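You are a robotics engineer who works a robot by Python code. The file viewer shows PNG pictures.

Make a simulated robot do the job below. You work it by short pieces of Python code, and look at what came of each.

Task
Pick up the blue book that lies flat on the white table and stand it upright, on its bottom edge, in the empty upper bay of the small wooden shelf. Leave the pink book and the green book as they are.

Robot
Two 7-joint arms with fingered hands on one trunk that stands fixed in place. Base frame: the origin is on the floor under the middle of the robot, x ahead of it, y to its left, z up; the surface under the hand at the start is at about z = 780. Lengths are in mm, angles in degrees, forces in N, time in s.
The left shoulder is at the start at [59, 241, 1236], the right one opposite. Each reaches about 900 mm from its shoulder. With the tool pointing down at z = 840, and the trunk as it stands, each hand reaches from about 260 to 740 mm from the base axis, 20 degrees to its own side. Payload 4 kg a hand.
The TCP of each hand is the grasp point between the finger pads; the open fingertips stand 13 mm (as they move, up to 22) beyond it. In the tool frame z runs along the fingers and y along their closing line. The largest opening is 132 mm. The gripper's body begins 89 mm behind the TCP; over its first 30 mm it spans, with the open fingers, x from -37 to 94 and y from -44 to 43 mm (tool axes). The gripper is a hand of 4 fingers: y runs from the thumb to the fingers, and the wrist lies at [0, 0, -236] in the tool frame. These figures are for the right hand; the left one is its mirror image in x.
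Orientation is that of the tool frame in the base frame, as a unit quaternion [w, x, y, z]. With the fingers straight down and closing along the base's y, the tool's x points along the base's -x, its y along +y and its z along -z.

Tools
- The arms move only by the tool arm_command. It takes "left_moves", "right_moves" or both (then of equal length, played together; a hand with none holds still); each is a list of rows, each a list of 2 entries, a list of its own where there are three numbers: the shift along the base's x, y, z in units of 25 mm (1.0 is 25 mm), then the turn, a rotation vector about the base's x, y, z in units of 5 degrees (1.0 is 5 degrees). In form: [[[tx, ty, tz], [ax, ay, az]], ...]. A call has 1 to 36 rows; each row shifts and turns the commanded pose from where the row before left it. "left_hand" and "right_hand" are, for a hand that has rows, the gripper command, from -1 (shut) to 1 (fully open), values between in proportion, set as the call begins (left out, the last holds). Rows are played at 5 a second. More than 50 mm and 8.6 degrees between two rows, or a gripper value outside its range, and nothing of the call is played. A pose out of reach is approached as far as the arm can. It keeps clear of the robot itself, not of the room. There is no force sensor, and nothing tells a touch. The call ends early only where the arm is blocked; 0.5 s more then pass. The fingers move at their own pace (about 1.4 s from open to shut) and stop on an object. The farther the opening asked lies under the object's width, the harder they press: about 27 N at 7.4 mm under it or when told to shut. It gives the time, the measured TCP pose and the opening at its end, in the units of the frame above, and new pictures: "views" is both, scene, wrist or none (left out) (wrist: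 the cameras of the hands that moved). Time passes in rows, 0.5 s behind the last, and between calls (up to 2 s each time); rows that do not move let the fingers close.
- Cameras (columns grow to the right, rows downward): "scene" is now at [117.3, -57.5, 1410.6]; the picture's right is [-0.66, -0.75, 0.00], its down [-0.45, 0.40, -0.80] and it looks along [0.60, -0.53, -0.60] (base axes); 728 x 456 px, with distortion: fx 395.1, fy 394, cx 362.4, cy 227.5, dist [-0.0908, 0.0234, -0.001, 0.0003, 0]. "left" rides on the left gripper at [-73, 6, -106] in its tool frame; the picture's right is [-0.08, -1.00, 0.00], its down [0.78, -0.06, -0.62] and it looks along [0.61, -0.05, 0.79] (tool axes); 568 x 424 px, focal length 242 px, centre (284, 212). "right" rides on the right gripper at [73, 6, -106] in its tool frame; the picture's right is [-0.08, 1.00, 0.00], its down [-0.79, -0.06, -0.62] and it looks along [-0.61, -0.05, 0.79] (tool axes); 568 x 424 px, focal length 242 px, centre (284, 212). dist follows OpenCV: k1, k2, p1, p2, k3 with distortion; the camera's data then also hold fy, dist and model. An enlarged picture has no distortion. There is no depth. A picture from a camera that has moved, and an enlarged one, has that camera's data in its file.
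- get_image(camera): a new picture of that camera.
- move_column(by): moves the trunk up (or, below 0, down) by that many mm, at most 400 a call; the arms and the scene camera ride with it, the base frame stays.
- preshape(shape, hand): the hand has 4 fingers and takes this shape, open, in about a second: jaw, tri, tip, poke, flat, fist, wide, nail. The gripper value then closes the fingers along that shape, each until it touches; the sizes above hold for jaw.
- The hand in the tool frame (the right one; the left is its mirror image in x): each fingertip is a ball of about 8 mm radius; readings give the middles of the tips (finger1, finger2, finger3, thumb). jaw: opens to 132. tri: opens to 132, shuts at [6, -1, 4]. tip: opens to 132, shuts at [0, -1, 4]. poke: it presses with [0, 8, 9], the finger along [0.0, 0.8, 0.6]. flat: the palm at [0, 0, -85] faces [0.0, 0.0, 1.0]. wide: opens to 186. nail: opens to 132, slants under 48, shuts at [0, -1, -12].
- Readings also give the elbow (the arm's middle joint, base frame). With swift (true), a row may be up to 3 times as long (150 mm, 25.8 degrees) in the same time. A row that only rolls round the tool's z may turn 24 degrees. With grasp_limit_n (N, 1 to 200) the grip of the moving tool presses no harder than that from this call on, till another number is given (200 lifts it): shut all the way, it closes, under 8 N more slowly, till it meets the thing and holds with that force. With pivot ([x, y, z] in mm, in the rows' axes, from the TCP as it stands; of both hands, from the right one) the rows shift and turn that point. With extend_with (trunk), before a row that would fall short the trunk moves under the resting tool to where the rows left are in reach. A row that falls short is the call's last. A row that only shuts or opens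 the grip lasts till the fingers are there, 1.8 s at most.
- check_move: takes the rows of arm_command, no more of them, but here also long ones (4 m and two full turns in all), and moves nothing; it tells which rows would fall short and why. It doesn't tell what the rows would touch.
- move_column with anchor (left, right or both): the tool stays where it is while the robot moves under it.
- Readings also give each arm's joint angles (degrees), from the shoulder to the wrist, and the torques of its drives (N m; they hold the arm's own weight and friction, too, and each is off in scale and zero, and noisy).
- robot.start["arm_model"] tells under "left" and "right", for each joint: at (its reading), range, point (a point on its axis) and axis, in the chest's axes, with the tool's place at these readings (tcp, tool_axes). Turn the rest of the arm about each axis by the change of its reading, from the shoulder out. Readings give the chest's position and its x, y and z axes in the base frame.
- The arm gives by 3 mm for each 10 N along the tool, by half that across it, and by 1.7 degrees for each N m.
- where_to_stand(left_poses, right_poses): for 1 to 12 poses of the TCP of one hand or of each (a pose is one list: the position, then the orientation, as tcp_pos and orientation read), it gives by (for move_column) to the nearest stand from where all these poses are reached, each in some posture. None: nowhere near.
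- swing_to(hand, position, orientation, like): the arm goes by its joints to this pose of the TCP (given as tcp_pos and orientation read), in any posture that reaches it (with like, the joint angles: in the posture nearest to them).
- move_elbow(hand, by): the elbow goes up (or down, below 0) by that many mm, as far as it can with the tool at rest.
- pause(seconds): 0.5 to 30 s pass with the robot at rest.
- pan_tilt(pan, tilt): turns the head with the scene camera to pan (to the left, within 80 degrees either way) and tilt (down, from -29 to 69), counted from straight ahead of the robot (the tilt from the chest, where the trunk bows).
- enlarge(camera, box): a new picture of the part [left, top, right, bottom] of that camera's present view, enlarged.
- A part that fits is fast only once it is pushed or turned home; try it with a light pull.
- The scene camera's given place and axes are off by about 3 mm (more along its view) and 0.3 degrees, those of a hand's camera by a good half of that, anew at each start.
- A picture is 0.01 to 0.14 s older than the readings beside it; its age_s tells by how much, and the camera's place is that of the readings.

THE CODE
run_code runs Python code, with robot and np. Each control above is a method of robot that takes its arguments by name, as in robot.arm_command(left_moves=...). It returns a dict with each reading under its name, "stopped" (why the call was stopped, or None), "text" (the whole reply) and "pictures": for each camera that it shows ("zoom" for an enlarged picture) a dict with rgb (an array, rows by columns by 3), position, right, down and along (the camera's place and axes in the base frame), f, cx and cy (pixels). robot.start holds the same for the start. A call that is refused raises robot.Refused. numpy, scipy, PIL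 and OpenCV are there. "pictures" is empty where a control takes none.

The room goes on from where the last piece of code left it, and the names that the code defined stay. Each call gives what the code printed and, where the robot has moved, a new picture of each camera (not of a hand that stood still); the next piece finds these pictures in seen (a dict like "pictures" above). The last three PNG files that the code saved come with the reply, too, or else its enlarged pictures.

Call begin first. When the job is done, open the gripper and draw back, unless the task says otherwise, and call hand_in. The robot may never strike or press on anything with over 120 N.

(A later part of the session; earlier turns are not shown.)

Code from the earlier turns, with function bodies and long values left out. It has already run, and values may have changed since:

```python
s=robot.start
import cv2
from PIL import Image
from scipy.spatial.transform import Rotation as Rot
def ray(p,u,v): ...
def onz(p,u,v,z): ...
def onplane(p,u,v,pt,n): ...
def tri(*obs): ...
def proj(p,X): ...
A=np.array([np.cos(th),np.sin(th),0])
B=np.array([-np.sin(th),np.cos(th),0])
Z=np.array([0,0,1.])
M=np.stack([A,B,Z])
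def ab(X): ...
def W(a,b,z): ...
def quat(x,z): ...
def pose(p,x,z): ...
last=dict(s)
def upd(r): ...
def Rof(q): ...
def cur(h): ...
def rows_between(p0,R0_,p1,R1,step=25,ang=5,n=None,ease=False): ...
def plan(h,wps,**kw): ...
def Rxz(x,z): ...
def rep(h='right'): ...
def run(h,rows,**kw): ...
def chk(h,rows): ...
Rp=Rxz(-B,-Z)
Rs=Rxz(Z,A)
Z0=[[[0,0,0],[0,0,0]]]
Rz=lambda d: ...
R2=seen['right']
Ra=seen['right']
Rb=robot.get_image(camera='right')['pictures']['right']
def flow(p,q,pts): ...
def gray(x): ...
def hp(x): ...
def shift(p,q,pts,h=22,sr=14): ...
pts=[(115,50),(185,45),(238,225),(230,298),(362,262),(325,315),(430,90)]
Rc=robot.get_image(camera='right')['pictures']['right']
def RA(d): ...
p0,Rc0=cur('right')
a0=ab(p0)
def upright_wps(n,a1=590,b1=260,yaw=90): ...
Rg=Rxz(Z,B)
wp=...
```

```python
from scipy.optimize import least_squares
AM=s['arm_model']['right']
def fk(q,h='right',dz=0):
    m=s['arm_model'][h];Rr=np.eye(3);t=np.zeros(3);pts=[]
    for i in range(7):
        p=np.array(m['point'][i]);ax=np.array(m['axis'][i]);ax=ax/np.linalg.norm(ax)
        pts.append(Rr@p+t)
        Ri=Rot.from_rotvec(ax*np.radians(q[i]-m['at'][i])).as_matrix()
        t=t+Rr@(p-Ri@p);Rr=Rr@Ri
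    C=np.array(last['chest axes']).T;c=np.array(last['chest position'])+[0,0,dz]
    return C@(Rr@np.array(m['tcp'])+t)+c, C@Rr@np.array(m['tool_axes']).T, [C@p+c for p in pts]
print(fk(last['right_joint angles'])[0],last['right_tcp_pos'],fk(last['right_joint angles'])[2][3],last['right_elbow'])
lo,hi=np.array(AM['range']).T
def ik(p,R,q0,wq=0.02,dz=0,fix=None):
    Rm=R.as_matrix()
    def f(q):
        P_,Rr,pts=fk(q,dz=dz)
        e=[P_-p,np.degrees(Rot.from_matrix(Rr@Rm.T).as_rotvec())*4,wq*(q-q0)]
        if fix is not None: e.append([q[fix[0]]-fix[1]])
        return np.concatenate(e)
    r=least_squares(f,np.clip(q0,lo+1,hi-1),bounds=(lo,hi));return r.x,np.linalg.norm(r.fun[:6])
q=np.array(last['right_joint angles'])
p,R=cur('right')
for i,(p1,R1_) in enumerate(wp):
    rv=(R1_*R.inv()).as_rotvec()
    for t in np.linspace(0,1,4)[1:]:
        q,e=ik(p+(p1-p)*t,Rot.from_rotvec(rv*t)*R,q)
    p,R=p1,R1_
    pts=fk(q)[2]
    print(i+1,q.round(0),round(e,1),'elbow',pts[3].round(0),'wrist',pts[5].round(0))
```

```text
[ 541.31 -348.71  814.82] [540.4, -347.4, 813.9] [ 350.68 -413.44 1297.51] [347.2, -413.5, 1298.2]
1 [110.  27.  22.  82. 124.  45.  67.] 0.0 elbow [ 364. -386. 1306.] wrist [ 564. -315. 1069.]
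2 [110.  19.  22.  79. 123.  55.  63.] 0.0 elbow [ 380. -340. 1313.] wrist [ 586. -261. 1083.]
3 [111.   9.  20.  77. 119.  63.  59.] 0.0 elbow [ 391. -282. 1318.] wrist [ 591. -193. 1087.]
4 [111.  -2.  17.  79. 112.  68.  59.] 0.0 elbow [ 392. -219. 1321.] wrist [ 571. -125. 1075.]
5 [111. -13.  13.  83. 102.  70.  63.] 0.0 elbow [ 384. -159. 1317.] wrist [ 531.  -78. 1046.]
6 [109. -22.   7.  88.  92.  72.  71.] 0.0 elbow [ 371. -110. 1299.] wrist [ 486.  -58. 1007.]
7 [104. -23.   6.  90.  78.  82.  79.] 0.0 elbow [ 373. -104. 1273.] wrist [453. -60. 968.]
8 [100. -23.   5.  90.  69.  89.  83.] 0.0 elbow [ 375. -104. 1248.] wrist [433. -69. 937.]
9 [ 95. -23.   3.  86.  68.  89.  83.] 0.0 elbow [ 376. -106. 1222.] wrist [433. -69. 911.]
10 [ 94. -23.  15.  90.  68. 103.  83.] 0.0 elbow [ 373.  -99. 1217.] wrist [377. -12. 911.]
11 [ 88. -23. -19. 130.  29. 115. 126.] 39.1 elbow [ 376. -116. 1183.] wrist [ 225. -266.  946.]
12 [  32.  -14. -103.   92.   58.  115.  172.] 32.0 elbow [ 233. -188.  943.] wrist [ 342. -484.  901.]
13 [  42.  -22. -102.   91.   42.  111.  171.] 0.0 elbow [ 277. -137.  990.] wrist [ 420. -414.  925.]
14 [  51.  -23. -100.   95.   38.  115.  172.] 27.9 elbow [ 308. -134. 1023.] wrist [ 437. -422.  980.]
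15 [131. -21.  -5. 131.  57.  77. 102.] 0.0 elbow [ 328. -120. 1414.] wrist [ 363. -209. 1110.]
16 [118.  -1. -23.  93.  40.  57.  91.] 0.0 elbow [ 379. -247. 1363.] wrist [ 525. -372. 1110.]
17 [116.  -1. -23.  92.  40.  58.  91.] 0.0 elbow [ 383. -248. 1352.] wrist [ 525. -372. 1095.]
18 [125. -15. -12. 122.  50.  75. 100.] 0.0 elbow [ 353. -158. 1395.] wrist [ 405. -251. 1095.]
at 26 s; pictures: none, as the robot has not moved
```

```python
def dirv(yaw,pit=0):
    y,p=np.radians(yaw),np.radians(pit);return np.array([np.cos(y)*np.cos(p),np.sin(y)*np.cos(p),-np.sin(p)])
rng=np.random.default_rng(0)
def scan(p,R,dz=0,n=14):
    sols=[]
    for k in range(n):
        q0=np.array([rng.uniform(20,160),rng.uniform(-10,90),rng.uniform(-100,100),90,rng.uniform(-140,140),rng.uniform(20,100),rng.uniform(-150,150)])
        q,e=ik(p,R,q0,dz=dz,wq=0.01)
        if e<0.5: sols.append(q)
    sols.sort(key=lambda q:-min((q-lo).min(),(hi-q).min()))
    return sols
import time
for dz in (0,-150):
  for (a_,b_,yaw,pit) in [(590,260,45,0),(590,260,45,15),(590,260,20,15),(640,350,20,15),(640,350,45,15)]:
    p=W(a_,b_,960)-dirv(yaw)*10;R=Rxz(Z,dirv(yaw,pit))
    so=scan(p,R,dz,n=8)
    print(dz,a_,b_,yaw,pit,len(so))
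    for q in so[:3]:
        pts=fk(q,dz=dz)[2];print('    ',q.round(0),'el abz',ab(pts[3]).round(0),'wr',ab(pts[5]).round(0))
```

```text
0 590 260 45 0 8
     [ 57.  66.  87.  95.  53. -34. -76.] el abz [ 523. -241. 1139.] wr [592.  14. 960.]
     [ 90.  58.  40.  95.  78. -51. -87.] el abz [ 552. -182. 1207.] wr [592.  14. 960.]
     [  92.   57.   38.   95. -101.   52.   92.] el abz [ 553. -177. 1212.] wr [592.  14. 960.]
0 590 260 45 15 6
     [108.  56.  27. 103.  84. -35. -87.] el abz [ 552. -178. 1265.] wr [ 592.   22. 1021.]
     [113.  48.  15. 103. -89.  45.  93.] el abz [ 552. -137. 1294.] wr [ 592.   22. 1021.]
     [115.  29.  -3. 103. -76.  65.  96.] el abz [ 534.  -43. 1327.] wr [ 592.   22. 1021.]
0 590 260 20 15 6
     [ 97.  59.  41. 118. -40.  47.  41.] el abz [ 552. -187. 1232.] wr [ 491.   43. 1021.]
     [115.  14.  -5. 118. -33.  79.  86.] el abz [ 495.   41. 1339.] wr [ 491.   43. 1021.]
     [115.  28.   5. 118. -38.  70.  73.] el abz [ 531.  -31. 1328.] wr [ 491.   43. 1021.]
0 640 350 20 15 5
     [ 86.  50.  61. 100. -32.  35.  35.] el abz [ 555. -133. 1195.] wr [ 541.  133. 1021.]
     [100.  42.  38. 100. -36.  43.  54.] el abz [ 555.  -86. 1251.] wr [ 541.  133. 1021.]
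     [ 110.   27.   17.  100.  145.  -54. -107.] el abz [ 531.  -14. 1303.] wr [ 541.  133. 1021.]
0 640 350 45 15 6
     [ 79.  53.  72.  83.  41. -18. -51.] el abz [ 551. -152. 1175.] wr [ 642.  112. 1021.]
     [ 89.  50.  56.  83.  61. -24. -64.] el abz [ 556. -132. 1207.] wr [ 642.  112. 1021.]
     [106.  33.  17.  83. -86.  47. 108.] el abz [ 544.  -44. 1281.] wr [ 642.  112. 1021.]
-150 590 260 45 0 7
     [ 84.  76.  78. 111.  56. -20. -66.] el abz [ 521. -279. 1064.] wr [592.  14. 960.]
     [ 125.   65.   25.  111. -100.   37.   99.] el abz [ 534. -236. 1148.] wr [592.  14. 960.]
     [133.  39.  -2. 111. -82.  66.  98.] el abz [ 521. -122. 1239.] wr [592.  14. 960.]
-150 590 260 45 15 7
     [102.  76.  67. 114. -19.  -8.  14.] el abz [ 521. -280. 1094.] wr [ 592.   22. 1021.]
     [140.  60.  16. 114.  76. -22. -69.] el abz [ 521. -232. 1199.] wr [ 592.   22. 1021.]
     [142.  27. -10. 114. -81.  57. 108.] el abz [ 481.  -88. 1299.] wr [ 592.   22. 1021.]
-150 590 260 20 15 6
     [ 54.  73. 119. 130.  14.  38. -23.] el abz [ 518. -274. 1020.] wr [ 491.   43. 1021.]
     [ 84.  75.  86. 130.   6.  37.  -8.] el abz [ 526. -270. 1067.] wr [ 491.   43. 1021.]
     [ 98.  74.  70. 130.   2.  36.  -1.] el abz [ 528. -265. 1089.] wr [ 491.   43. 1021.]
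-150 640 350 20 15 8
     [ 72.  59. 104. 111.  17.  34. -24.] el abz [ 547. -185. 1024.] wr [ 541.  133. 1021.]
     [ 79.  59.  96. 111.  15.  33. -18.] el abz [ 550. -184. 1043.] wr [ 541.  133. 1021.]
     [123.  47.  37. 111. -15.  34.  40.] el abz [ 540. -135. 1193.] wr [ 541.  133. 1021.]
-150 640 350 45 15 8
     [101.  59.  67.  94.   5. -11.  -5.] el abz [ 552. -182. 1105.] wr [ 642.  112. 1021.]
     [109.  57.  55.  94.  34. -13. -29.] el abz [ 551. -173. 1130.] wr [ 642.  112. 1021.]
     [114.  55.  48.  94.  48. -15. -40.] el abz [ 550. -166. 1147.] wr [ 642.  112. 1021.]
at 26 s; pictures: none, as the robot has not moved
```

```python
p0,Rc0=cur('right');a0=ab(p0)
wps=[(p0+[0,0,8],Rc0)]+upright_wps(27)
rows=plan('right',wps,n=1)
print(max(np.linalg.norm(r_[0])*25 for r_ in rows),max(np.linalg.norm(r_[1])*5 for r_ in rows))
c=robot.check_move(right_moves=rows)['text'];print(c)
if c.startswith('every row'): run('right',rows)
```

```text
9.510821370356929 6.0566314581370495
every row is in reach
right fingertips at the last pose, as now bent (base frame): [[543.0, -297.0, 960.0], [544.0, -297.0, 937.0], [544.0, -297.0, 914.0], [657.0, -184.0, 938.0]]
right abz [591.97 258.77 936.8 ] x [-0.001, -0.002, 1.0] y [0.001, -1.0, -0.002] z [1.0, 0.001, 0.001]
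  w 145.7 J [98.1, -15.0, 12.7, 90.0, 60.4, 96.7, 79.5] elbow [ 378.65  174.76 1243.6 ] chest [38.8, -0.1, 1237.3] stopped None
  tips [[22.7, 80.4, 1.2], [0.1, 80.2, 0.9], [-23.0, 80.7, 0.4], [0.2, -80.1, 0.1]] tq [19.57, 0.11, 0.37, -2.48, -0.41, 1.42, -0.02]
at 32 s; pictures: scene, right
```

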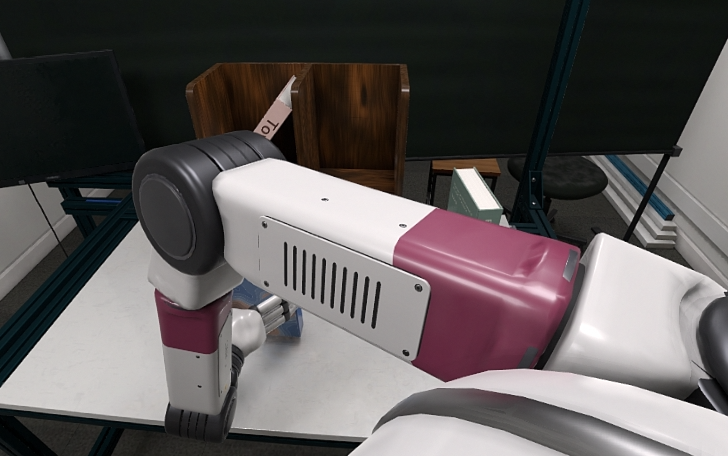

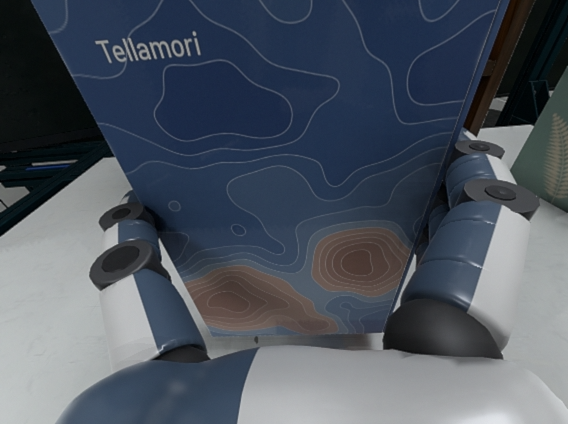

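```python
from scipy.ndimage import map_coordinates
Rbk0=(Rz(0.7).as_matrix()@np.stack([A,B,Z],1)); Obk0=W(628,140.5,806)   # book frame: x to fore-edge, y to bottom, z out of back cover
def nhp(x,sg):
    g=np.log(gray(x)+8);d=cv2.GaussianBlur(g,(0,0),sg)-cv2.GaussianBlur(g,(0,0),sg*3.5)
    return d/np.sqrt(cv2.GaussianBlur(d*d,(0,0),sg*8)+1e-5)
gx,gy=np.meshgrid(np.arange(-60,60,1.0),np.arange(-85,122,1.0));G=np.stack([gx.ravel(),gy.ravel(),0*gx.ravel()],1)
def samp(im,uv): return map_coordinates(im,[uv[:,1],uv[:,0]],order=1,mode='nearest')
def fitbook(pic,O,Rm,ref=None,sgs=(3,1.8,1.0)):
    ref=R2 if ref is None else ref
    uv0=proj(ref,G@Rbk0.T+Obk0);uv1=proj(pic,G@Rm.T+O)
    ok=(uv0[:,1]>6)&(uv1[:,1]>6)&(uv1[:,1]<330)&(uv1[:,0]>5)&(uv1[:,0]<560)
    g=G[ok];x=np.zeros(6)
    for sg in sgs:
        t=samp(nhp(ref,sg),uv0[ok]);im=nhp(pic,sg)
        f=lambda x:samp(im,proj(pic,g@(Rot.from_rotvec(np.radians(x[3:])).as_matrix()@Rm).T+O+x[:3]))-t
        x=least_squares(f,x,diff_step=None,jac='3-point',x_scale=[1,1,1,.5,.5,.5],loss='soft_l1').x
    cc=np.corrcoef(f(x)+t,t)[0,1]
    return O+x[:3],Rot.from_rotvec(np.radians(x[3:])).as_matrix()@Rm,cc
# guess from the grasp
pg=W(626.8,140.8,794+2);Rgr=Rz(0.9)*Rp
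def guess():
    p,R=cur('right');D=(R*Rgr.inv()).as_matrix();return p+D@(Obk0-pg),D@Rbk0
Rn=seen['right']
O,Rm,cc=fitbook(Rn,*guess())
def showbook(O,Rm):
    print('O',ab(O),'\naxes(cols x fore,y bottom,z back) in abz\n',np.array2string(M@Rm,precision=4))
    for x in (-72,72):
        for z in (0,-27): print('  bottom corner',ab(O+Rm@[x,132,z]))
print(cc);showbook(O,Rm)
```

```text
0.8958907088234901
O [581.98 258.49 935.45] 
axes(cols x fore,y bottom,z back) in abz
 [[ 0.0107 -0.0063 -0.9999]
 [ 0.9999  0.0046  0.0106]
 [ 0.0045 -1.      0.0064]]
  bottom corner [580.37 187.1  803.12]
  bottom corner [607.37 186.81 802.95]
  bottom corner [581.91 331.09 803.78]
  bottom corner [608.91 330.8  803.6 ]
at 32 s; pictures: none, as the robot has not moved
```

```python
def step(d,w=(0,0,0),n=1,h='right',**kw):
    # d in abz mm, w in abz degrees
    dd=M.T@np.array(d,float)/n/25;ww=M.T@np.array(w,float)/n/5
    return run(h,[[dd.tolist(),ww.tolist()]]*n,**kw)
step([0,0,-19],np.degrees([-0.0046,-0.0063,0]),n=5)
def meas():
    pic=robot.get_image(camera='right')['pictures']['right']
    O,Rm,cc=fitbook(pic,*guess());m=M@Rm
    p,R=cur('right')
    print(' cc',round(cc,2),'O',ab(O),'rel',ab(O-p),'tilt',np.degrees(m[:2,1]),'bottom z',(O+Rm@[0,132,-13.5])[2].round(1));return O,Rm
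meas()
for i in range(3):
    step([0,0,-2.2]);meas()
```

```text
right abz [593.17 258.28 918.8 ] x [-0.001, -0.002, 1.0] y [0.001, -1.0, -0.002] z [1.0, 0.001, 0.001]
  w 145.7 J [94.8, -15.0, 11.7, 87.1, 59.8, 96.7, 79.6] elbow [ 376.11  173.33 1223.2 ] chest [39.0, -0.0, 1237.2] stopped None
  tips [[22.7, 80.4, 1.2], [0.1, 80.2, 0.9], [-23.0, 80.7, 0.4], [0.2, -80.1, 0.1]] tq [20.2, 0.4, 0.38, -2.28, -0.43, 1.33, -0.04]
 cc 0.89 O [584.02 256.2  915.32] rel [-9.15 -2.08 -3.48] tilt [-0.46  0.26] bottom z 783.2
right abz [592.53 258.49 915.6 ] x [-0.002, -0.002, 1.0] y [-0.002, -1.0, -0.002] z [1.0, -0.002, 0.002]
  w 145.8 J [94.4, -15.1, 11.7, 86.6, 59.8, 96.7, 79.5] elbow [ 376.31  174.81 1222.8 ] chest [39.0, -0.1, 1237.2] stopped None
  tips [[22.7, 80.4, 1.2], [0.1, 80.2, 0.9], [-23.0, 80.7, 0.4], [0.2, -80.1, 0.1]] tq [19.78, -0.38, 0.69, -2.33, -0.3, 1.43, -0.06]
 cc 0.9 O [583.5  257.66 913.38] rel [-9.04 -0.83 -2.22] tilt [-0.42  0.25] bottom z 781.3
right abz [591.89 259.55 915.6 ] x [-0.0, -0.003, 1.0] y [-0.0, -1.0, -0.003] z [1.0, -0.0, 0.0]
  w 146.0 J [94.2, -15.1, 11.7, 86.3, 59.7, 96.7, 79.5] elbow [ 376.97  171.92 1217.  ] chest [39.0, -0.1, 1237.3] stopped None
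  tips [[22.7, 80.4, 1.2], [0.1, 80.2, 0.9], [-23.0, 80.7, 0.4], [0.2, -80.1, 0.1]] tq [19.78, -0.28, 0.2, -2.27, -0.39, 1.38, -0.03]
 cc 0.89 O [583.73 258.43 911.85] rel [-8.16 -1.11 -3.75] tilt [-0.45  0.28] bottom z 779.8
right abz [592.33 257.85 911.5 ] x [-0.001, -0.002, 1.0] y [0.001, -1.0, -0.002] z [1.0, 0.001, 0.001]
  w 145.9 J [93.8, -15.1, 11.5, 86.1, 59.6, 96.7, 79.6] elbow [ 377.8   174.89 1217.2 ] chest [39.0, -0.1, 1237.3] stopped None
  tips [[22.7, 80.4, 1.2], [0.1, 80.2, 0.9], [-23.0, 80.7, 0.4], [0.2, -80.1, 0.1]] tq [19.65, 0.11, 0.35, -2.36, -0.38, 1.37, -0.05]
 cc 0.89 O [583.63 256.59 909.71] rel [-8.69 -1.27 -1.79] tilt [-0.48  0.29] bottom z 777.6
at 35 s; pictures: scene, right
```

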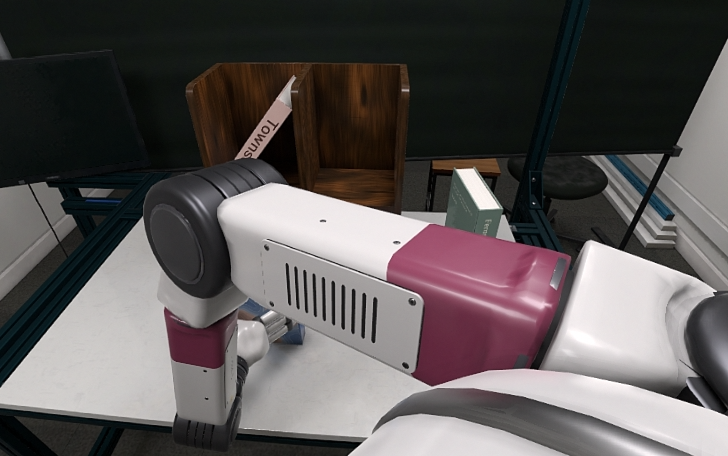

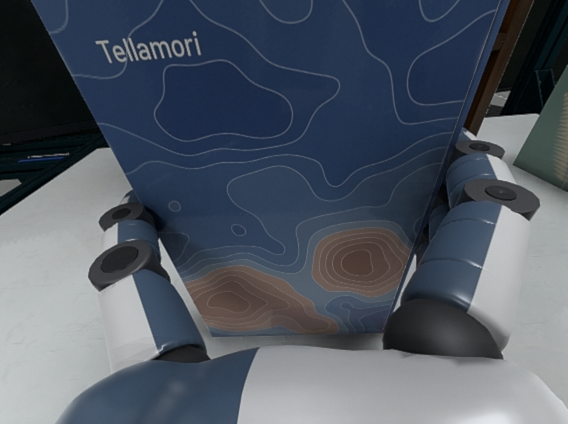

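```python
for i in range(6):
    step([0,0,-1.5]);meas()
    if last['right_joint torques'][5]<0.95: break
zz=robot.enlarge(camera='right',box=[180,270,420,380])
zz=robot.enlarge(camera='scene',box=[220,280,340,370])
```

```text
right abz [592.25 258.35 910.4 ] x [-0.009, -0.001, 1.0] y [-0.001, -1.0, -0.001] z [1.0, -0.001, 0.009]
  w 145.9 J [93.2, -15.2, 11.3, 85.4, 59.6, 97.0, 79.4] elbow [ 377.09  175.03 1214.9 ] chest [38.8, -0.0, 1237.3] stopped None
  tips [[22.7, 80.4, 1.2], [0.1, 80.2, 0.9], [-23.0, 80.7, 0.4], [0.2, -80.1, 0.1]] tq [19.34, -0.15, 0.28, -2.17, -0.17, 1.04, -0.01]
 cc 0.89 O [582.94 256.6  907.91] rel [-9.31 -1.74 -2.49] tilt [-0.14  0.14] bottom z 775.9
right abz [592.25 258.49 910.1 ] x [-0.007, 0.002, 1.0] y [-0.002, -1.0, 0.002] z [1.0, -0.002, 0.007]
  w 145.9 J [93.1, -15.2, 11.3, 85.3, 59.6, 96.9, 79.2] elbow [ 377.09  175.03 1214.9 ] chest [38.6, 0.1, 1237.3] stopped None
  tips [[22.7, 80.4, 1.2], [0.1, 80.2, 0.9], [-23.0, 80.7, 0.4], [0.2, -80.1, 0.1]] tq [17.62, -0.22, 0.95, -1.76, -0.13, 0.4, 0.04]
 cc 0.89 O [582.26 256.36 908.04] rel [-9.99 -2.13 -2.06] tilt [0.02 0.03] bottom z 776.0
at 36 s; pictures: scene, right, 064_zoom.png, 065_zoom.png
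```

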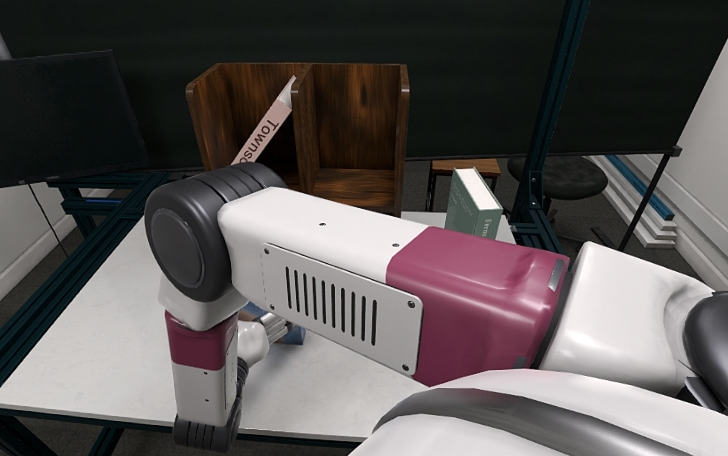

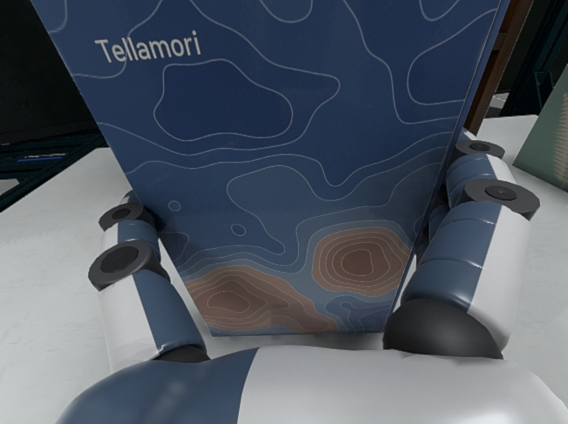

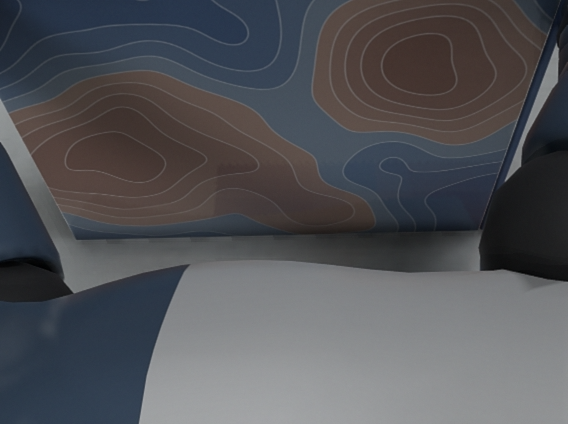

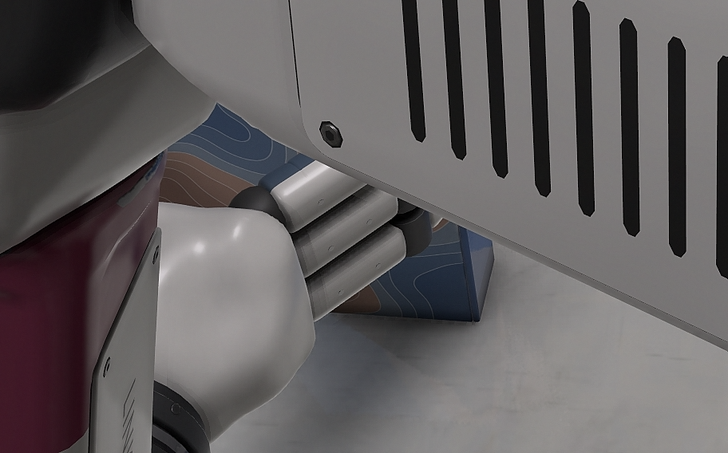

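```python
run('right',Z0*2,right_hand=0.62)
meas()
run('right',Z0*2,right_hand=1.0)
O1,Rm1=meas()
```

```text
right abz [591.83 258.06 908.5 ] x [-0.003, 0.0, 1.0] y [-0.002, -1.0, 0.0] z [1.0, -0.002, 0.003]
  w 153.7 J [93.1, -15.1, 11.3, 85.3, 59.5, 96.9, 79.4] elbow [ 376.02  175.66 1214.5 ] chest [38.6, -0.0, 1237.3] stopped None
  tips [[22.2, 81.0, -0.2], [-1.1, 80.7, -0.1], [-22.7, 80.5, 0.1], [0.0, -82.1, -1.1]] tq [18.86, -0.62, 0.77, -1.69, -0.41, 0.79, -0.04]
 cc 0.89 O [582.51 256.62 907.53] rel [-9.32 -1.44 -0.97] tilt [-0.19 -0.04] bottom z 775.5
right abz [591.9  258.41 908.6 ] x [-0.006, -0.001, 1.0] y [-0.002, -1.0, -0.001] z [1.0, -0.002, 0.006]
  w 185.6 J [93.1, -15.2, 11.3, 85.3, 59.6, 96.9, 79.4] elbow [ 376.02  175.66 1214.5 ] chest [38.7, -0.0, 1237.3] stopped None
  tips [[23.6, 102.0, -13.3], [0.6, 101.9, -13.6], [-23.3, 101.4, -13.1], [0.5, -102.0, -15.6]] tq [18.78, 0.03, 0.93, -1.65, -0.24, 0.86, -0.06]
 cc 0.9 O [582.12 256.74 907.48] rel [-9.78 -1.68 -1.12] tilt [-0.05 -0.01] bottom z 775.5
at 39 s; pictures: scene, right
```

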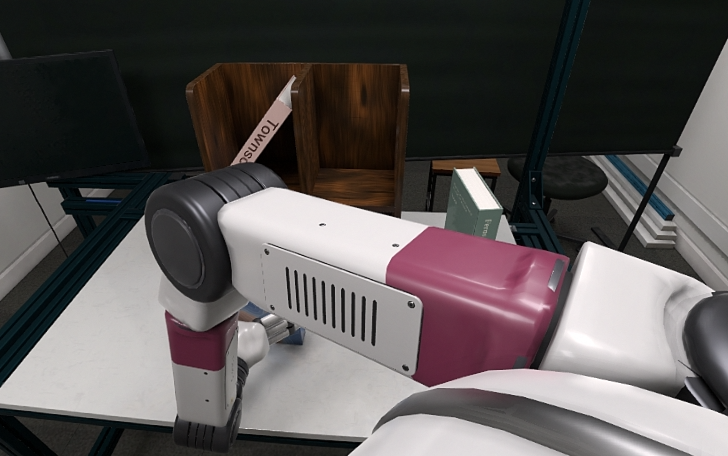

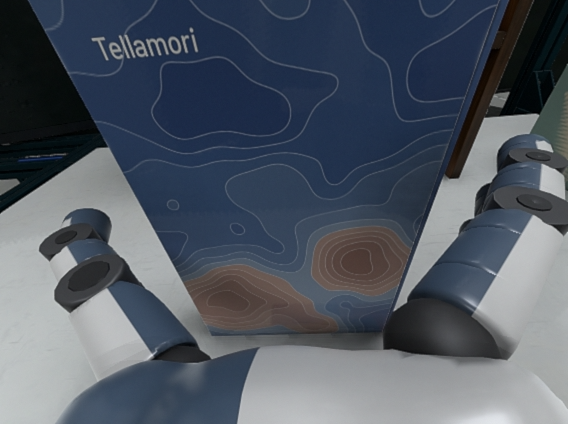

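```python
rows=plan('right',[(W(545,258,915),Rs),(W(505,250,1000),Rs)],step=18)
c=robot.check_move(right_moves=rows)['text'];print(c)
if c.startswith('every row'): run('right',rows)
```

```text
every row is in reach
right fingertips at the last pose, as now bent (base frame): [[452.0, -246.0, 1023.0], [452.0, -246.0, 1000.0], [452.0, -246.0, 977.0], [594.0, -101.0, 1000.0]]
right abz [ 506.61  248.98 1001.1 ] x [0.001, 0.002, 1.0] y [0.001, -1.0, 0.002] z [1.0, 0.001, -0.001]
  w 185.5 J [106.7, -14.3, 27.4, 105.8, 64.6, 110.9, 80.6] elbow [ 371.73  173.29 1289.7 ] chest [38.6, 0.0, 1235.7] stopped None
  tips [[23.6, 102.0, -13.3], [0.6, 101.9, -13.6], [-23.3, 101.4, -13.1], [0.5, -102.0, -15.6]] tq [16.31, 0.78, 2.22, -1.08, -0.09, 0.94, -0.07]
at 41 s; pictures: scene, right
```

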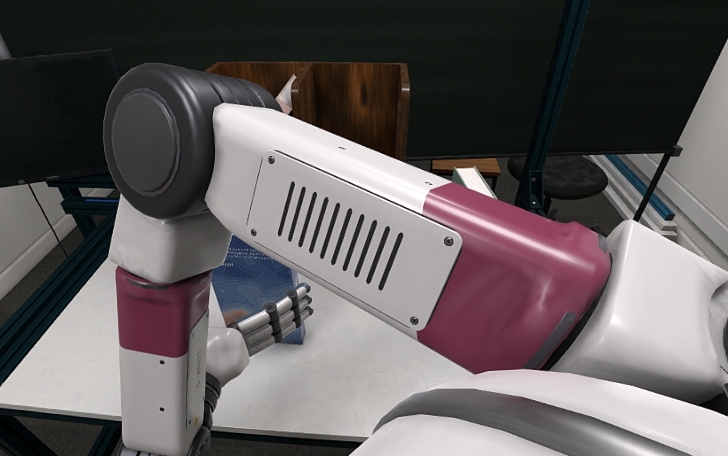

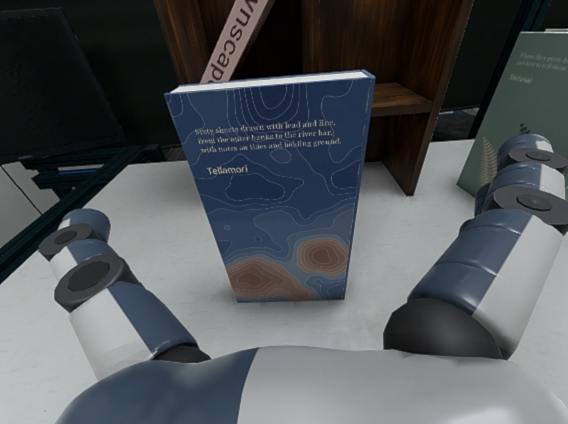

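```python
R3=seen['right']
O3,Rm3,cc=fitbook(R3,O1,Rm1,sgs=(2,1.2));print(cc);showbook(O3,Rm3)
z3=robot.enlarge(camera='right',box=[150,55,400,140])['pictures']['zoom']
Rg=Rxz(Z,B)
wp2=[(W(520,255,1110),Rxz(Z,dirv(-45.4,12))),(W(590,270,1135),Rxz(Z,dirv(-15,12))),(W(610,250,1135),Rxz(Z,dirv(15,12))),(W(596,190,1120),Rxz(Z,dirv(44.6,12))),(W(596,175,1000),Rxz(Z,dirv(44.6,5))),(W(596,190,940),Rg),(W(596,250,940),Rg),(W(596,250,1000),Rg),(W(620,200,1080),Rxz(Z,dirv(0))),(W(690,112,1135),Rs),(W(880,112,1135),Rs),(W(880,112,1115),Rs),(W(700,112,1115),Rs)]
chk('right',plan('right',wp2,n=2))
def sim(wps,q=None,n=3):
    q=np.array(last['right_joint angles']) if q is None else q
    p,R=cur('right')
    for i,(p1,R1_) in enumerate(wps):
        rv=(R1_*R.inv()).as_rotvec()
        for t in np.linspace(0,1,n+1)[1:]:
            q,e=ik(p+(p1-p)*t,Rot.from_rotvec(rv*t)*R,q)
        p,R=p1,R1_
        pts=fk(q)[2]
        print(i+1,q.round(0),round(e,1),'elbow',ab(pts[3]).round(0),'wrist',ab(pts[5]).round(0))
sim(wp2)
```

```text
0.6938190258157246
O [583.43 256.95 908.06] 
axes(cols x fore,y bottom,z back) in abz
 [[ 0.0122  0.0047 -0.9999]
 [ 0.9999  0.0031  0.0122]
 [ 0.0031 -1.     -0.0047]]
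  bottom corner [583.18 185.36 775.83]
  bottom corner [610.17 185.03 775.96]
  bottom corner [584.94 329.35 776.28]
  bottom corner [611.93 329.02 776.41]
every row is in reach
right fingertips at the last pose, as now bent (base frame): [[490.0, -480.0, 1137.0], [490.0, -480.0, 1114.0], [490.0, -480.0, 1091.0], [633.0, -335.0, 1114.0]]
1 [128.  -2.  39. 117.  68. 101.  66.] 0.0 elbow [ 396.  101. 1417.] wrist [ 289.  255. 1159.]
2 [139.  14.  23. 130.  26.  78.  62.] 0.0 elbow [ 439.    2. 1460.] wrist [ 391.  153. 1184.]
3 [146.  35.   4. 130. -27.  53.  67.] 0.0 elbow [ 485. -131. 1446.] wrist [ 496.   49. 1184.]
4 [151.  44. -13. 117. -95.  50. 108.] 0.0 elbow [ 491. -194. 1428.] wrist [ 596.  -41. 1169.]
5 [122.  53.   0. 106. -96.  62.  94.] 0.0 elbow [ 545. -183. 1310.] wrist [ 596.  -61. 1021.]
6 [101.  49.  12.  95. -93.  72.  92.] 0.0 elbow [ 557. -144. 1240.] wrist [596. -46. 940.]
7 [ 98.  43.  17.  92. -87.  69.  92.] 0.0 elbow [ 557. -104. 1233.] wrist [596.  14. 940.]
8 [110.  46.  14. 100. -88.  64.  92.] 0.0 elbow [ 554. -128. 1282.] wrist [ 596.   14. 1000.]
9 [122.  48.  17. 131. -28.  83.  50.] 0.0 elbow [ 544. -148. 1327.] wrist [ 454.   32. 1080.]
10 [120.  45.  36. 126.  15. 112.  41.] 0.0 elbow [ 544. -122. 1331.] wrist [ 454.  112. 1135.]
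11 [117.  47.  33.  92.  10.  78.  38.] 0.0 elbow [ 548. -131. 1316.] wrist [ 644.  112. 1135.]
12 [114.  47.  33.  91.   9.  78.  40.] 0.0 elbow [ 550. -125. 1306.] wrist [ 644.  112. 1115.]
13 [117.  45.  35. 123.  13. 111.  43.] 0.0 elbow [ 547. -118. 1319.] wrist [ 464.  112. 1115.]
at 41 s; pictures: scene, 075_zoom.png
```

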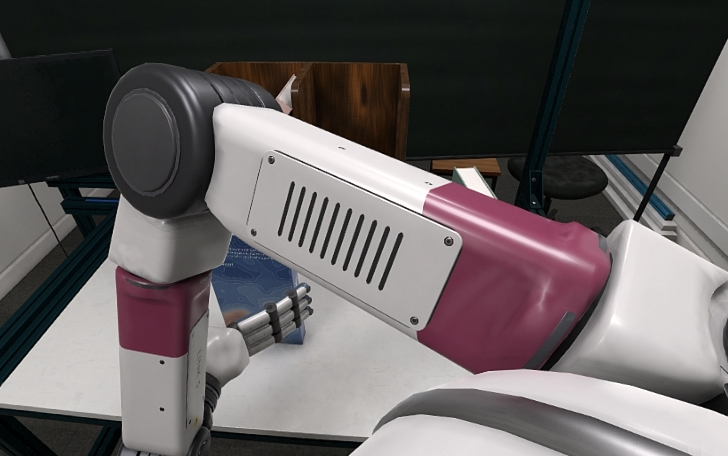

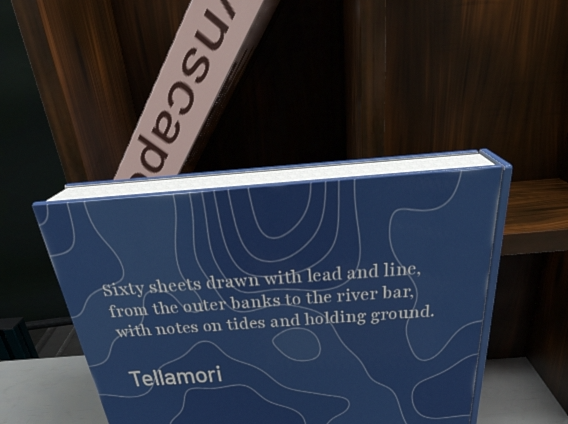

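```python
r=upd(robot.pan_tilt(pan=-41.4,tilt=-10));Image.fromarray(r['pictures']['scene']['rgb']).save('up.png')
upd(robot.pan_tilt(pan=-35,tilt=37))
upd(robot.preshape(shape='jaw',hand='right'));rep()
for uv in [(33,203),(503,166)]: print(ab(onplane(z3,*uv,O3,Rm3[:,2])))
ztop=onplane(z3,503,166,O3,Rm3[:,2])[2]
for uv in [(65,184),(486,150)]: print(ab(onz(z3,*uv,ztop)))
```

```text
right abz [ 506.75  249.12 1000.7 ] x [-0.003, 0.0, 1.0] y [-0.002, -1.0, 0.0] z [1.0, -0.002, 0.003]
  w 131.9 J [106.6, -14.4, 27.3, 105.7, 64.7, 111.0, 80.6] elbow [ 371.44  174.   1294.1 ] chest [38.7, 0.0, 1235.7] stopped None
  tips [[22.9, 74.4, 4.8], [-0.4, 75.4, 5.8], [-24.1, 75.0, 4.3], [0.0, -77.9, 2.1]] tq [17.11, 1.41, 2.44, -0.95, -0.2, 0.88, -0.05]
[ 583.67  327.73 1041.29]
[ 581.95  186.51 1040.54]
[ 616.57  329.51 1040.54]
[ 610.18  184.19 1040.54]
at 45 s; pictures: scene, right, up.png
```

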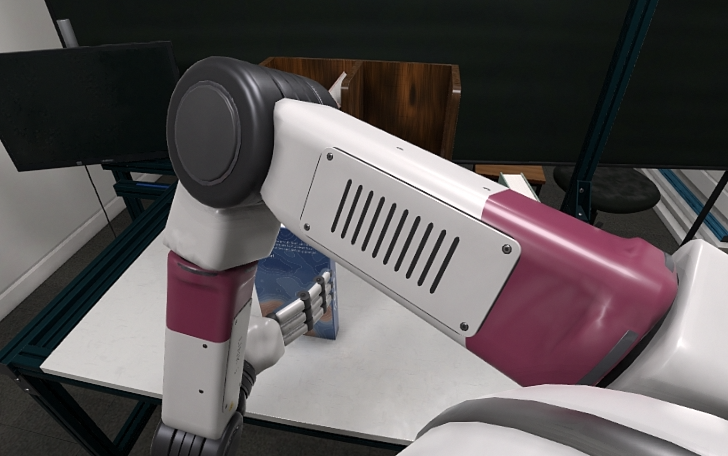

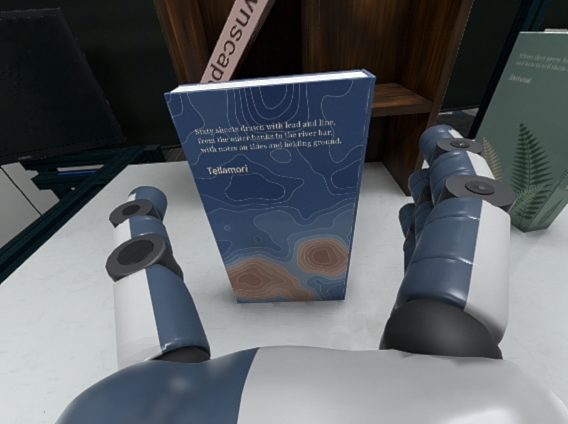

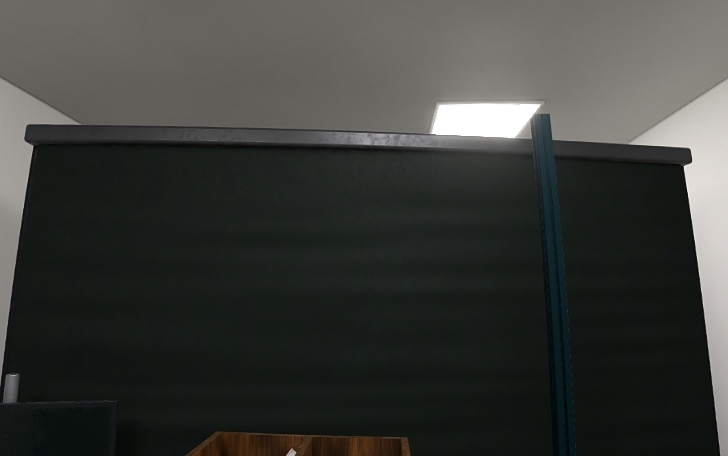

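```python
upd(robot.pan_tilt(pan=-41.4,tilt=37))
def go(wps,h='right',step=22,ang=5,**kw):
    rows=plan(h,wps,step=step,ang=ang)
    assert len(rows)<=36,len(rows)
    c=robot.check_move(**{h+'_moves':rows})['text']
    if not c.startswith('every row'): print(c);return None
    return run(h,rows,**kw)
r=go([(W(512,255,1125),Rxz(Z,dirv(-45.4,12)))]+wp2[1:4])
```

```text
right abz [ 592.72  191.17 1116.9 ] x [-0.002, 0.209, 0.978] y [1.0, 0.008, 0.0] z [-0.008, 0.978, -0.209]
  w 131.8 J [152.2, 49.9, -9.8, 116.8, -99.2, 43.5, 108.8] elbow [ 496.03 -220.06 1410.5 ] chest [38.3, 0.3, 1236.2] stopped None
  tips [[23.0, 74.7, 5.5], [0.7, 73.1, 5.1], [-22.5, 73.8, 5.4], [-0.2, -75.6, 3.2]] tq [11.3, -9.35, 5.17, -2.17, 0.17, 0.86, -0.02]
at 52 s; pictures: scene, right
```

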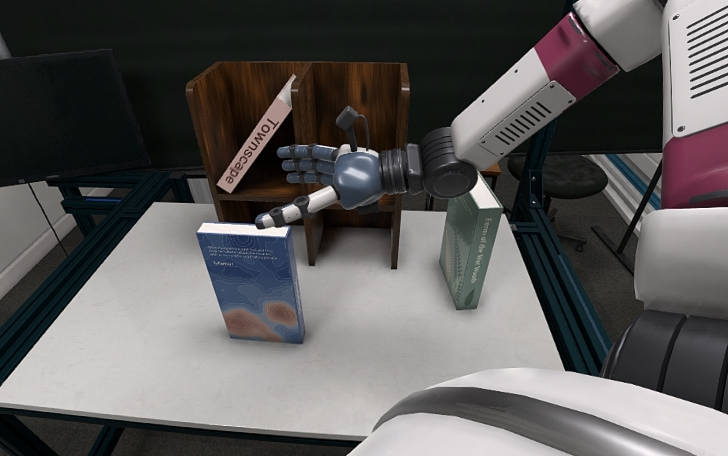

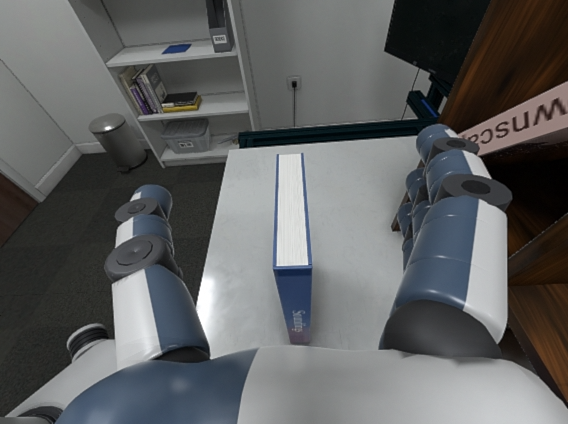

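```python
R4=seen['right'];S4=seen['scene']
for uv in [(273.5,267.5),(312,266.5),(277,154),(303,153.5)]: print(ab(onz(R4,*uv,1041)))
print('bottom',ab(onz(R4,290,344,778)),ab(onz(R4,310,343,778)))
r=go([(W(596,178,1000),Rxz(Z,dirv(44.2,4))),(W(596,190,942),Rxz(Z,dirv(44.0,0)))],step=18)
```

```text
[ 579.93  189.36 1041.  ]
[ 609.34  188.82 1041.  ]
[ 581.26  331.27 1041.  ]
[ 610.81  328.99 1041.  ]
bottom [578.11 189.44 778.  ] [610.04 190.11 778.  ]
right abz [597.38 191.63 945.8 ] x [-0.003, -0.0, 1.0] y [1.0, -0.013, 0.003] z [0.013, 1.0, 0.0]
  w 131.8 J [100.4, 53.4, 16.2, 96.3, -95.5, 67.1, 91.1] elbow [ 554.27 -165.13 1235.7 ] chest [38.3, 0.3, 1236.1] stopped None
  tips [[23.0, 74.7, 5.5], [0.7, 73.1, 5.1], [-22.5, 73.8, 5.4], [-0.2, -75.6, 3.2]] tq [13.82, -2.22, 4.61, -0.62, 0.04, 0.83, -0.02]
at 54 s; pictures: scene, right
```

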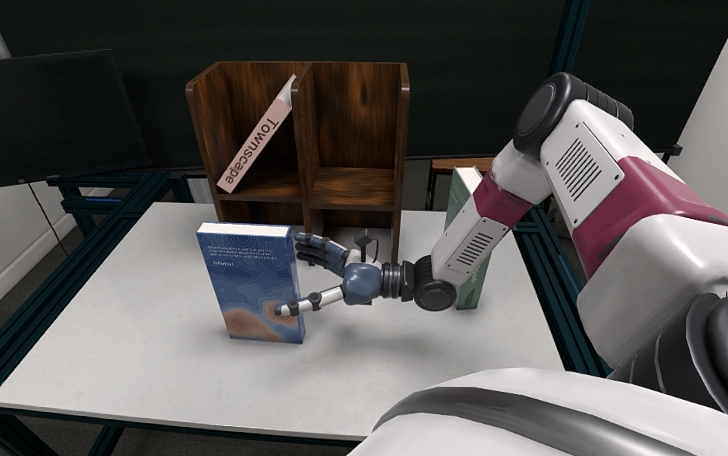

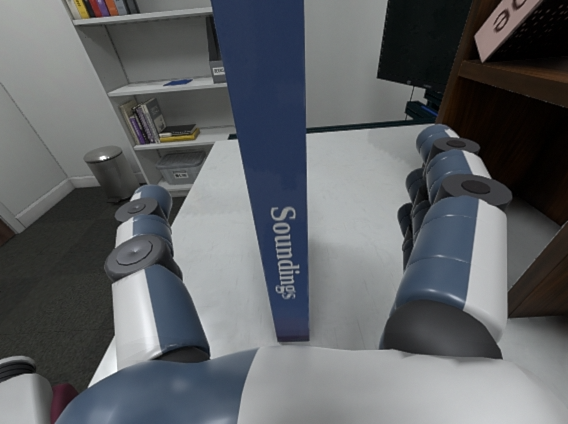

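```python
R5=seen['right'];p,R=cur('right')
def tool(X): p,R=cur('right');return R.inv().apply(np.array(X)-p)
for uv in [(211,1),(302,1),(253,200),(307,200),(277,340),(309.5,340)]:
    X=onplane(R5,*uv,W(0,186.5,0),B);print(uv,ab(X),tool(X))
print(ab(onz(R5,277,341,778)),ab(onz(R5,309.5,341,778)))
r=go([(W(596.5,240,942),Rxz(Z,dirv(44.0,0)))],step=10,right_hand=0.1)
```

```text
(211, 1) [ 579.61  186.5  1026.26] [ 80.52 -17.45  -5.33]
(302, 1) [ 608.72  186.5  1024.14] [78.3  11.65 -4.97]
(253, 200) [581.16 186.5  947.92] [  2.17 -16.15  -5.33]
(307, 200) [609.14 186.5  945.57] [-0.26 11.82 -4.98]
(277, 340) [579.2  186.5  790.18] [-155.56  -18.61   -5.4 ]
(309.5, 340) [609.03 186.5  787.04] [-158.8    11.21   -5.02]
[578.04 191.05 778.  ] [609.25 189.59 778.  ]
right abz [597.56 237.24 940.4 ] x [0.007, -0.001, 1.0] y [1.0, -0.011, -0.007] z [0.011, 1.0, 0.001]
  w 75.8 J [97.3, 48.1, 21.2, 93.2, -90.8, 65.0, 91.2] elbow [ 556.85 -130.04 1231.3 ] chest [39.1, -0.3, 1233.7] stopped None
  tips [[23.4, 43.8, 5.1], [-0.7, 43.5, 5.5], [-24.0, 44.2, 5.1], [-1.1, -49.8, 4.3]] tq [15.57, -0.57, 4.57, -0.4, -0.01, 0.82, -0.09]
at 56 s; pictures: scene, right
```

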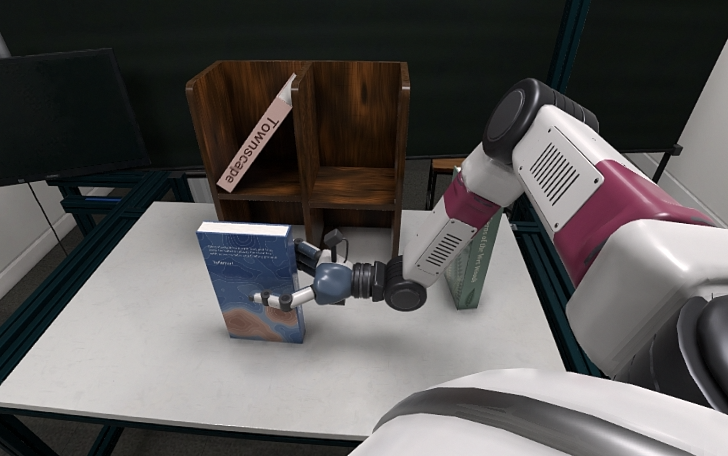

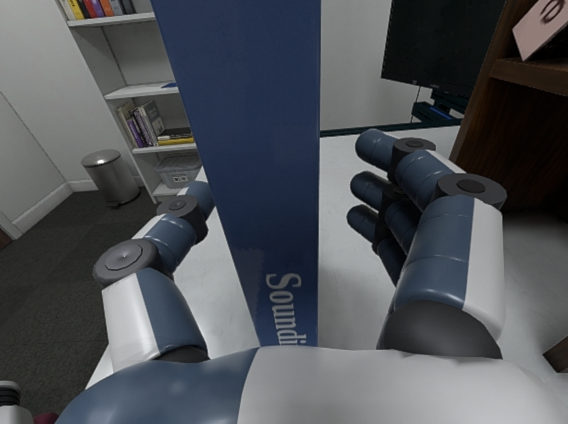

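```python
R6=seen['right']
for uv in [(151,1),(320.5,1),(211,195),(319,195),(257,340),(318,340)]:
    X=onplane(R6,*uv,W(0,187,0),B);print(uv,ab(X),tool(X))
step([-0.5,11,0],n=3,right_hand=-0.3)
```

```text
(151, 1) [ 580.03  187.   1017.49] [ 77.03 -17.51 -50.33]
(320.5, 1) [ 609.34  187.   1015.12] [ 74.87  11.82 -50.  ]
(211, 195) [579.67 187.   977.  ] [ 36.55 -17.58 -50.39]
(319, 195) [609.37 187.   974.34] [ 34.09  12.14 -50.06]
(257, 340) [579.47 187.   890.8 ] [-49.65 -17.17 -50.51]
(318, 340) [609.5  187.   887.53] [-52.72  12.89 -50.17]
right abz [595.78 248.54 941.  ] x [0.004, -0.0, 1.0] y [1.0, -0.011, -0.004] z [0.011, 1.0, 0.0]
  w 41.8 J [96.9, 46.9, 21.9, 92.8, -89.7, 64.5, 91.0] elbow [ 557.24 -125.37 1226.6 ] chest [39.1, -0.4, 1233.7] stopped None
  tips [[23.8, 28.6, 5.9], [0.1, 28.5, 4.3], [-23.4, 29.4, 4.8], [-0.1, -28.6, 1.6]] tq [16.46, -1.05, 4.7, -0.37, -0.03, 0.89, -0.06]
at 57 s; pictures: scene, right
```

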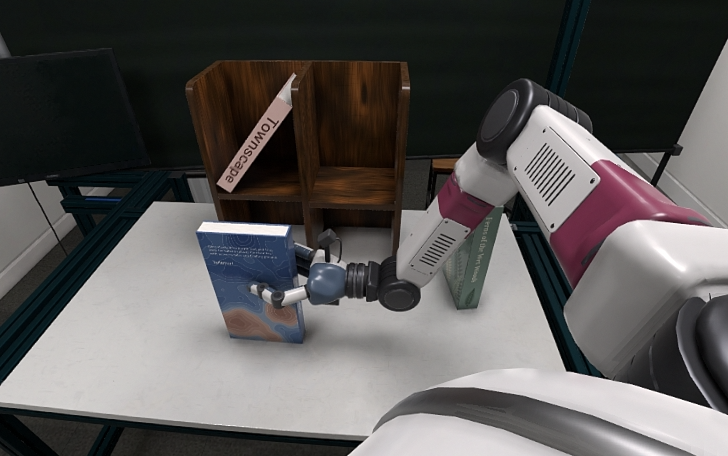

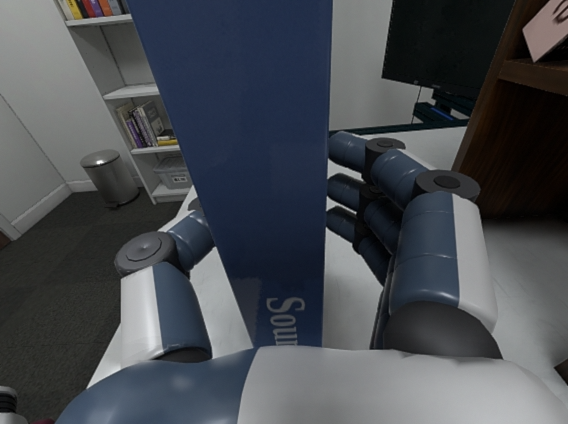

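```python
R7=seen['right']
run('right',Z0*2,right_hand=-1)
R8=robot.get_image(camera='right')['pictures']['right'];S8=robot.get_image(camera='scene')['pictures']['scene']
P8=cur('right')
step([0,0,20],n=5)
```

```text
right abz [595.64 248.68 941.1 ] x [0.004, -0.002, 1.0] y [1.0, -0.012, -0.004] z [0.012, 1.0, 0.002]
  w 27.2 J [96.9, 46.9, 22.0, 92.8, -89.6, 64.5, 91.0] elbow [ 557.24 -125.37 1226.6 ] chest [39.2, -0.4, 1233.7] stopped None
  tips [[22.5, 20.6, 5.1], [-0.2, 20.8, 5.4], [-21.8, 21.8, 4.6], [0.2, -20.2, 2.5]] tq [15.27, -1.0, 4.69, -0.72, 0.06, 0.95, -0.08]
right abz [595.21 249.81 961.7 ] x [0.004, 0.002, 1.0] y [1.0, -0.013, -0.004] z [0.013, 1.0, -0.002]
  w 27.3 J [100.9, 48.1, 20.8, 95.7, -89.6, 62.7, 91.0] elbow [ 559.13 -132.57 1241.8 ] chest [39.3, -0.5, 1233.7] stopped None
  tips [[22.5, 20.6, 5.1], [-0.2, 20.8, 5.4], [-21.8, 21.8, 4.6], [0.2, -20.2, 2.5]] tq [17.29, -1.24, 5.71, -0.45, -0.05, 1.34, -0.05]
at 60 s; pictures: scene, right
```

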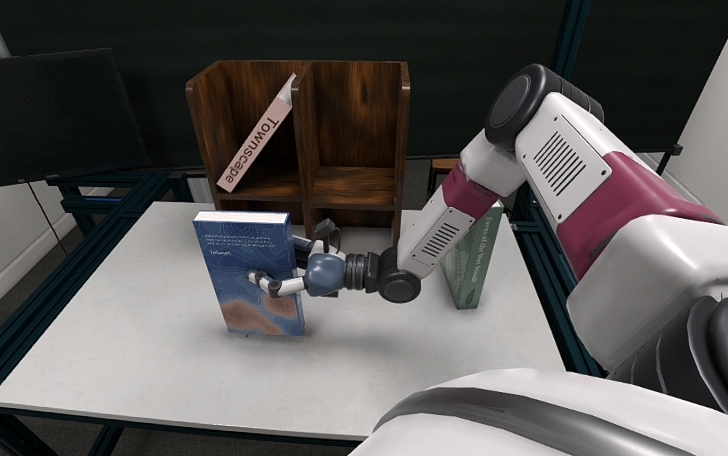

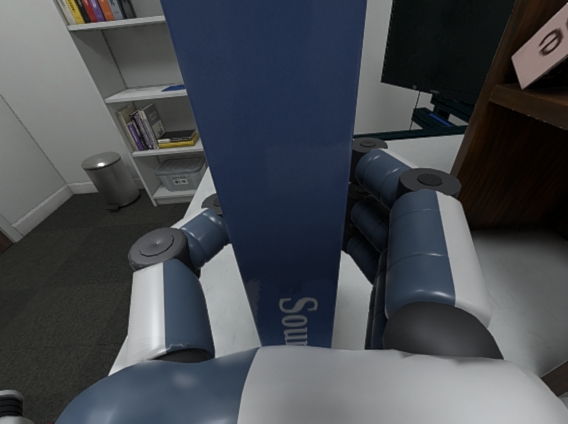

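```python
R9=seen['right']
def edges(pic,rows=(20,100,180,260,300)):
    im=pic['rgb'].astype(float);out=[]
    for v in rows:
        l=im[v-2:v+3].mean(0);bl=(l[:,2]-l[:,0])/(l.sum(1)+10)
        out.append((v,np.where(bl>0.12)[0][[0,-1]].tolist()))
    return out
print(edges(R7,(20,60,100)),edges(R8,(20,60,100)),edges(R9,(20,60,100)),sep='\n')
upd(robot.pause(seconds=2));R10=robot.get_image(camera='right')['pictures']['right'];print(edges(R10,(20,60,100)))
z4=robot.enlarge(camera='scene',box=[160,195,390,345])['pictures']['zoom']
```

```text
[(20, [133, 331]), (60, [148, 329]), (100, [163, 473])]
[(20, [167, 364]), (60, [179, 360]), (100, [190, 474])]
[(20, [166, 445]), (60, [178, 359]), (100, [190, 453])]
[(20, [166, 363]), (60, [178, 359]), (100, [190, 453])]
at 62 s; pictures: scene, right, 101_zoom.png
```

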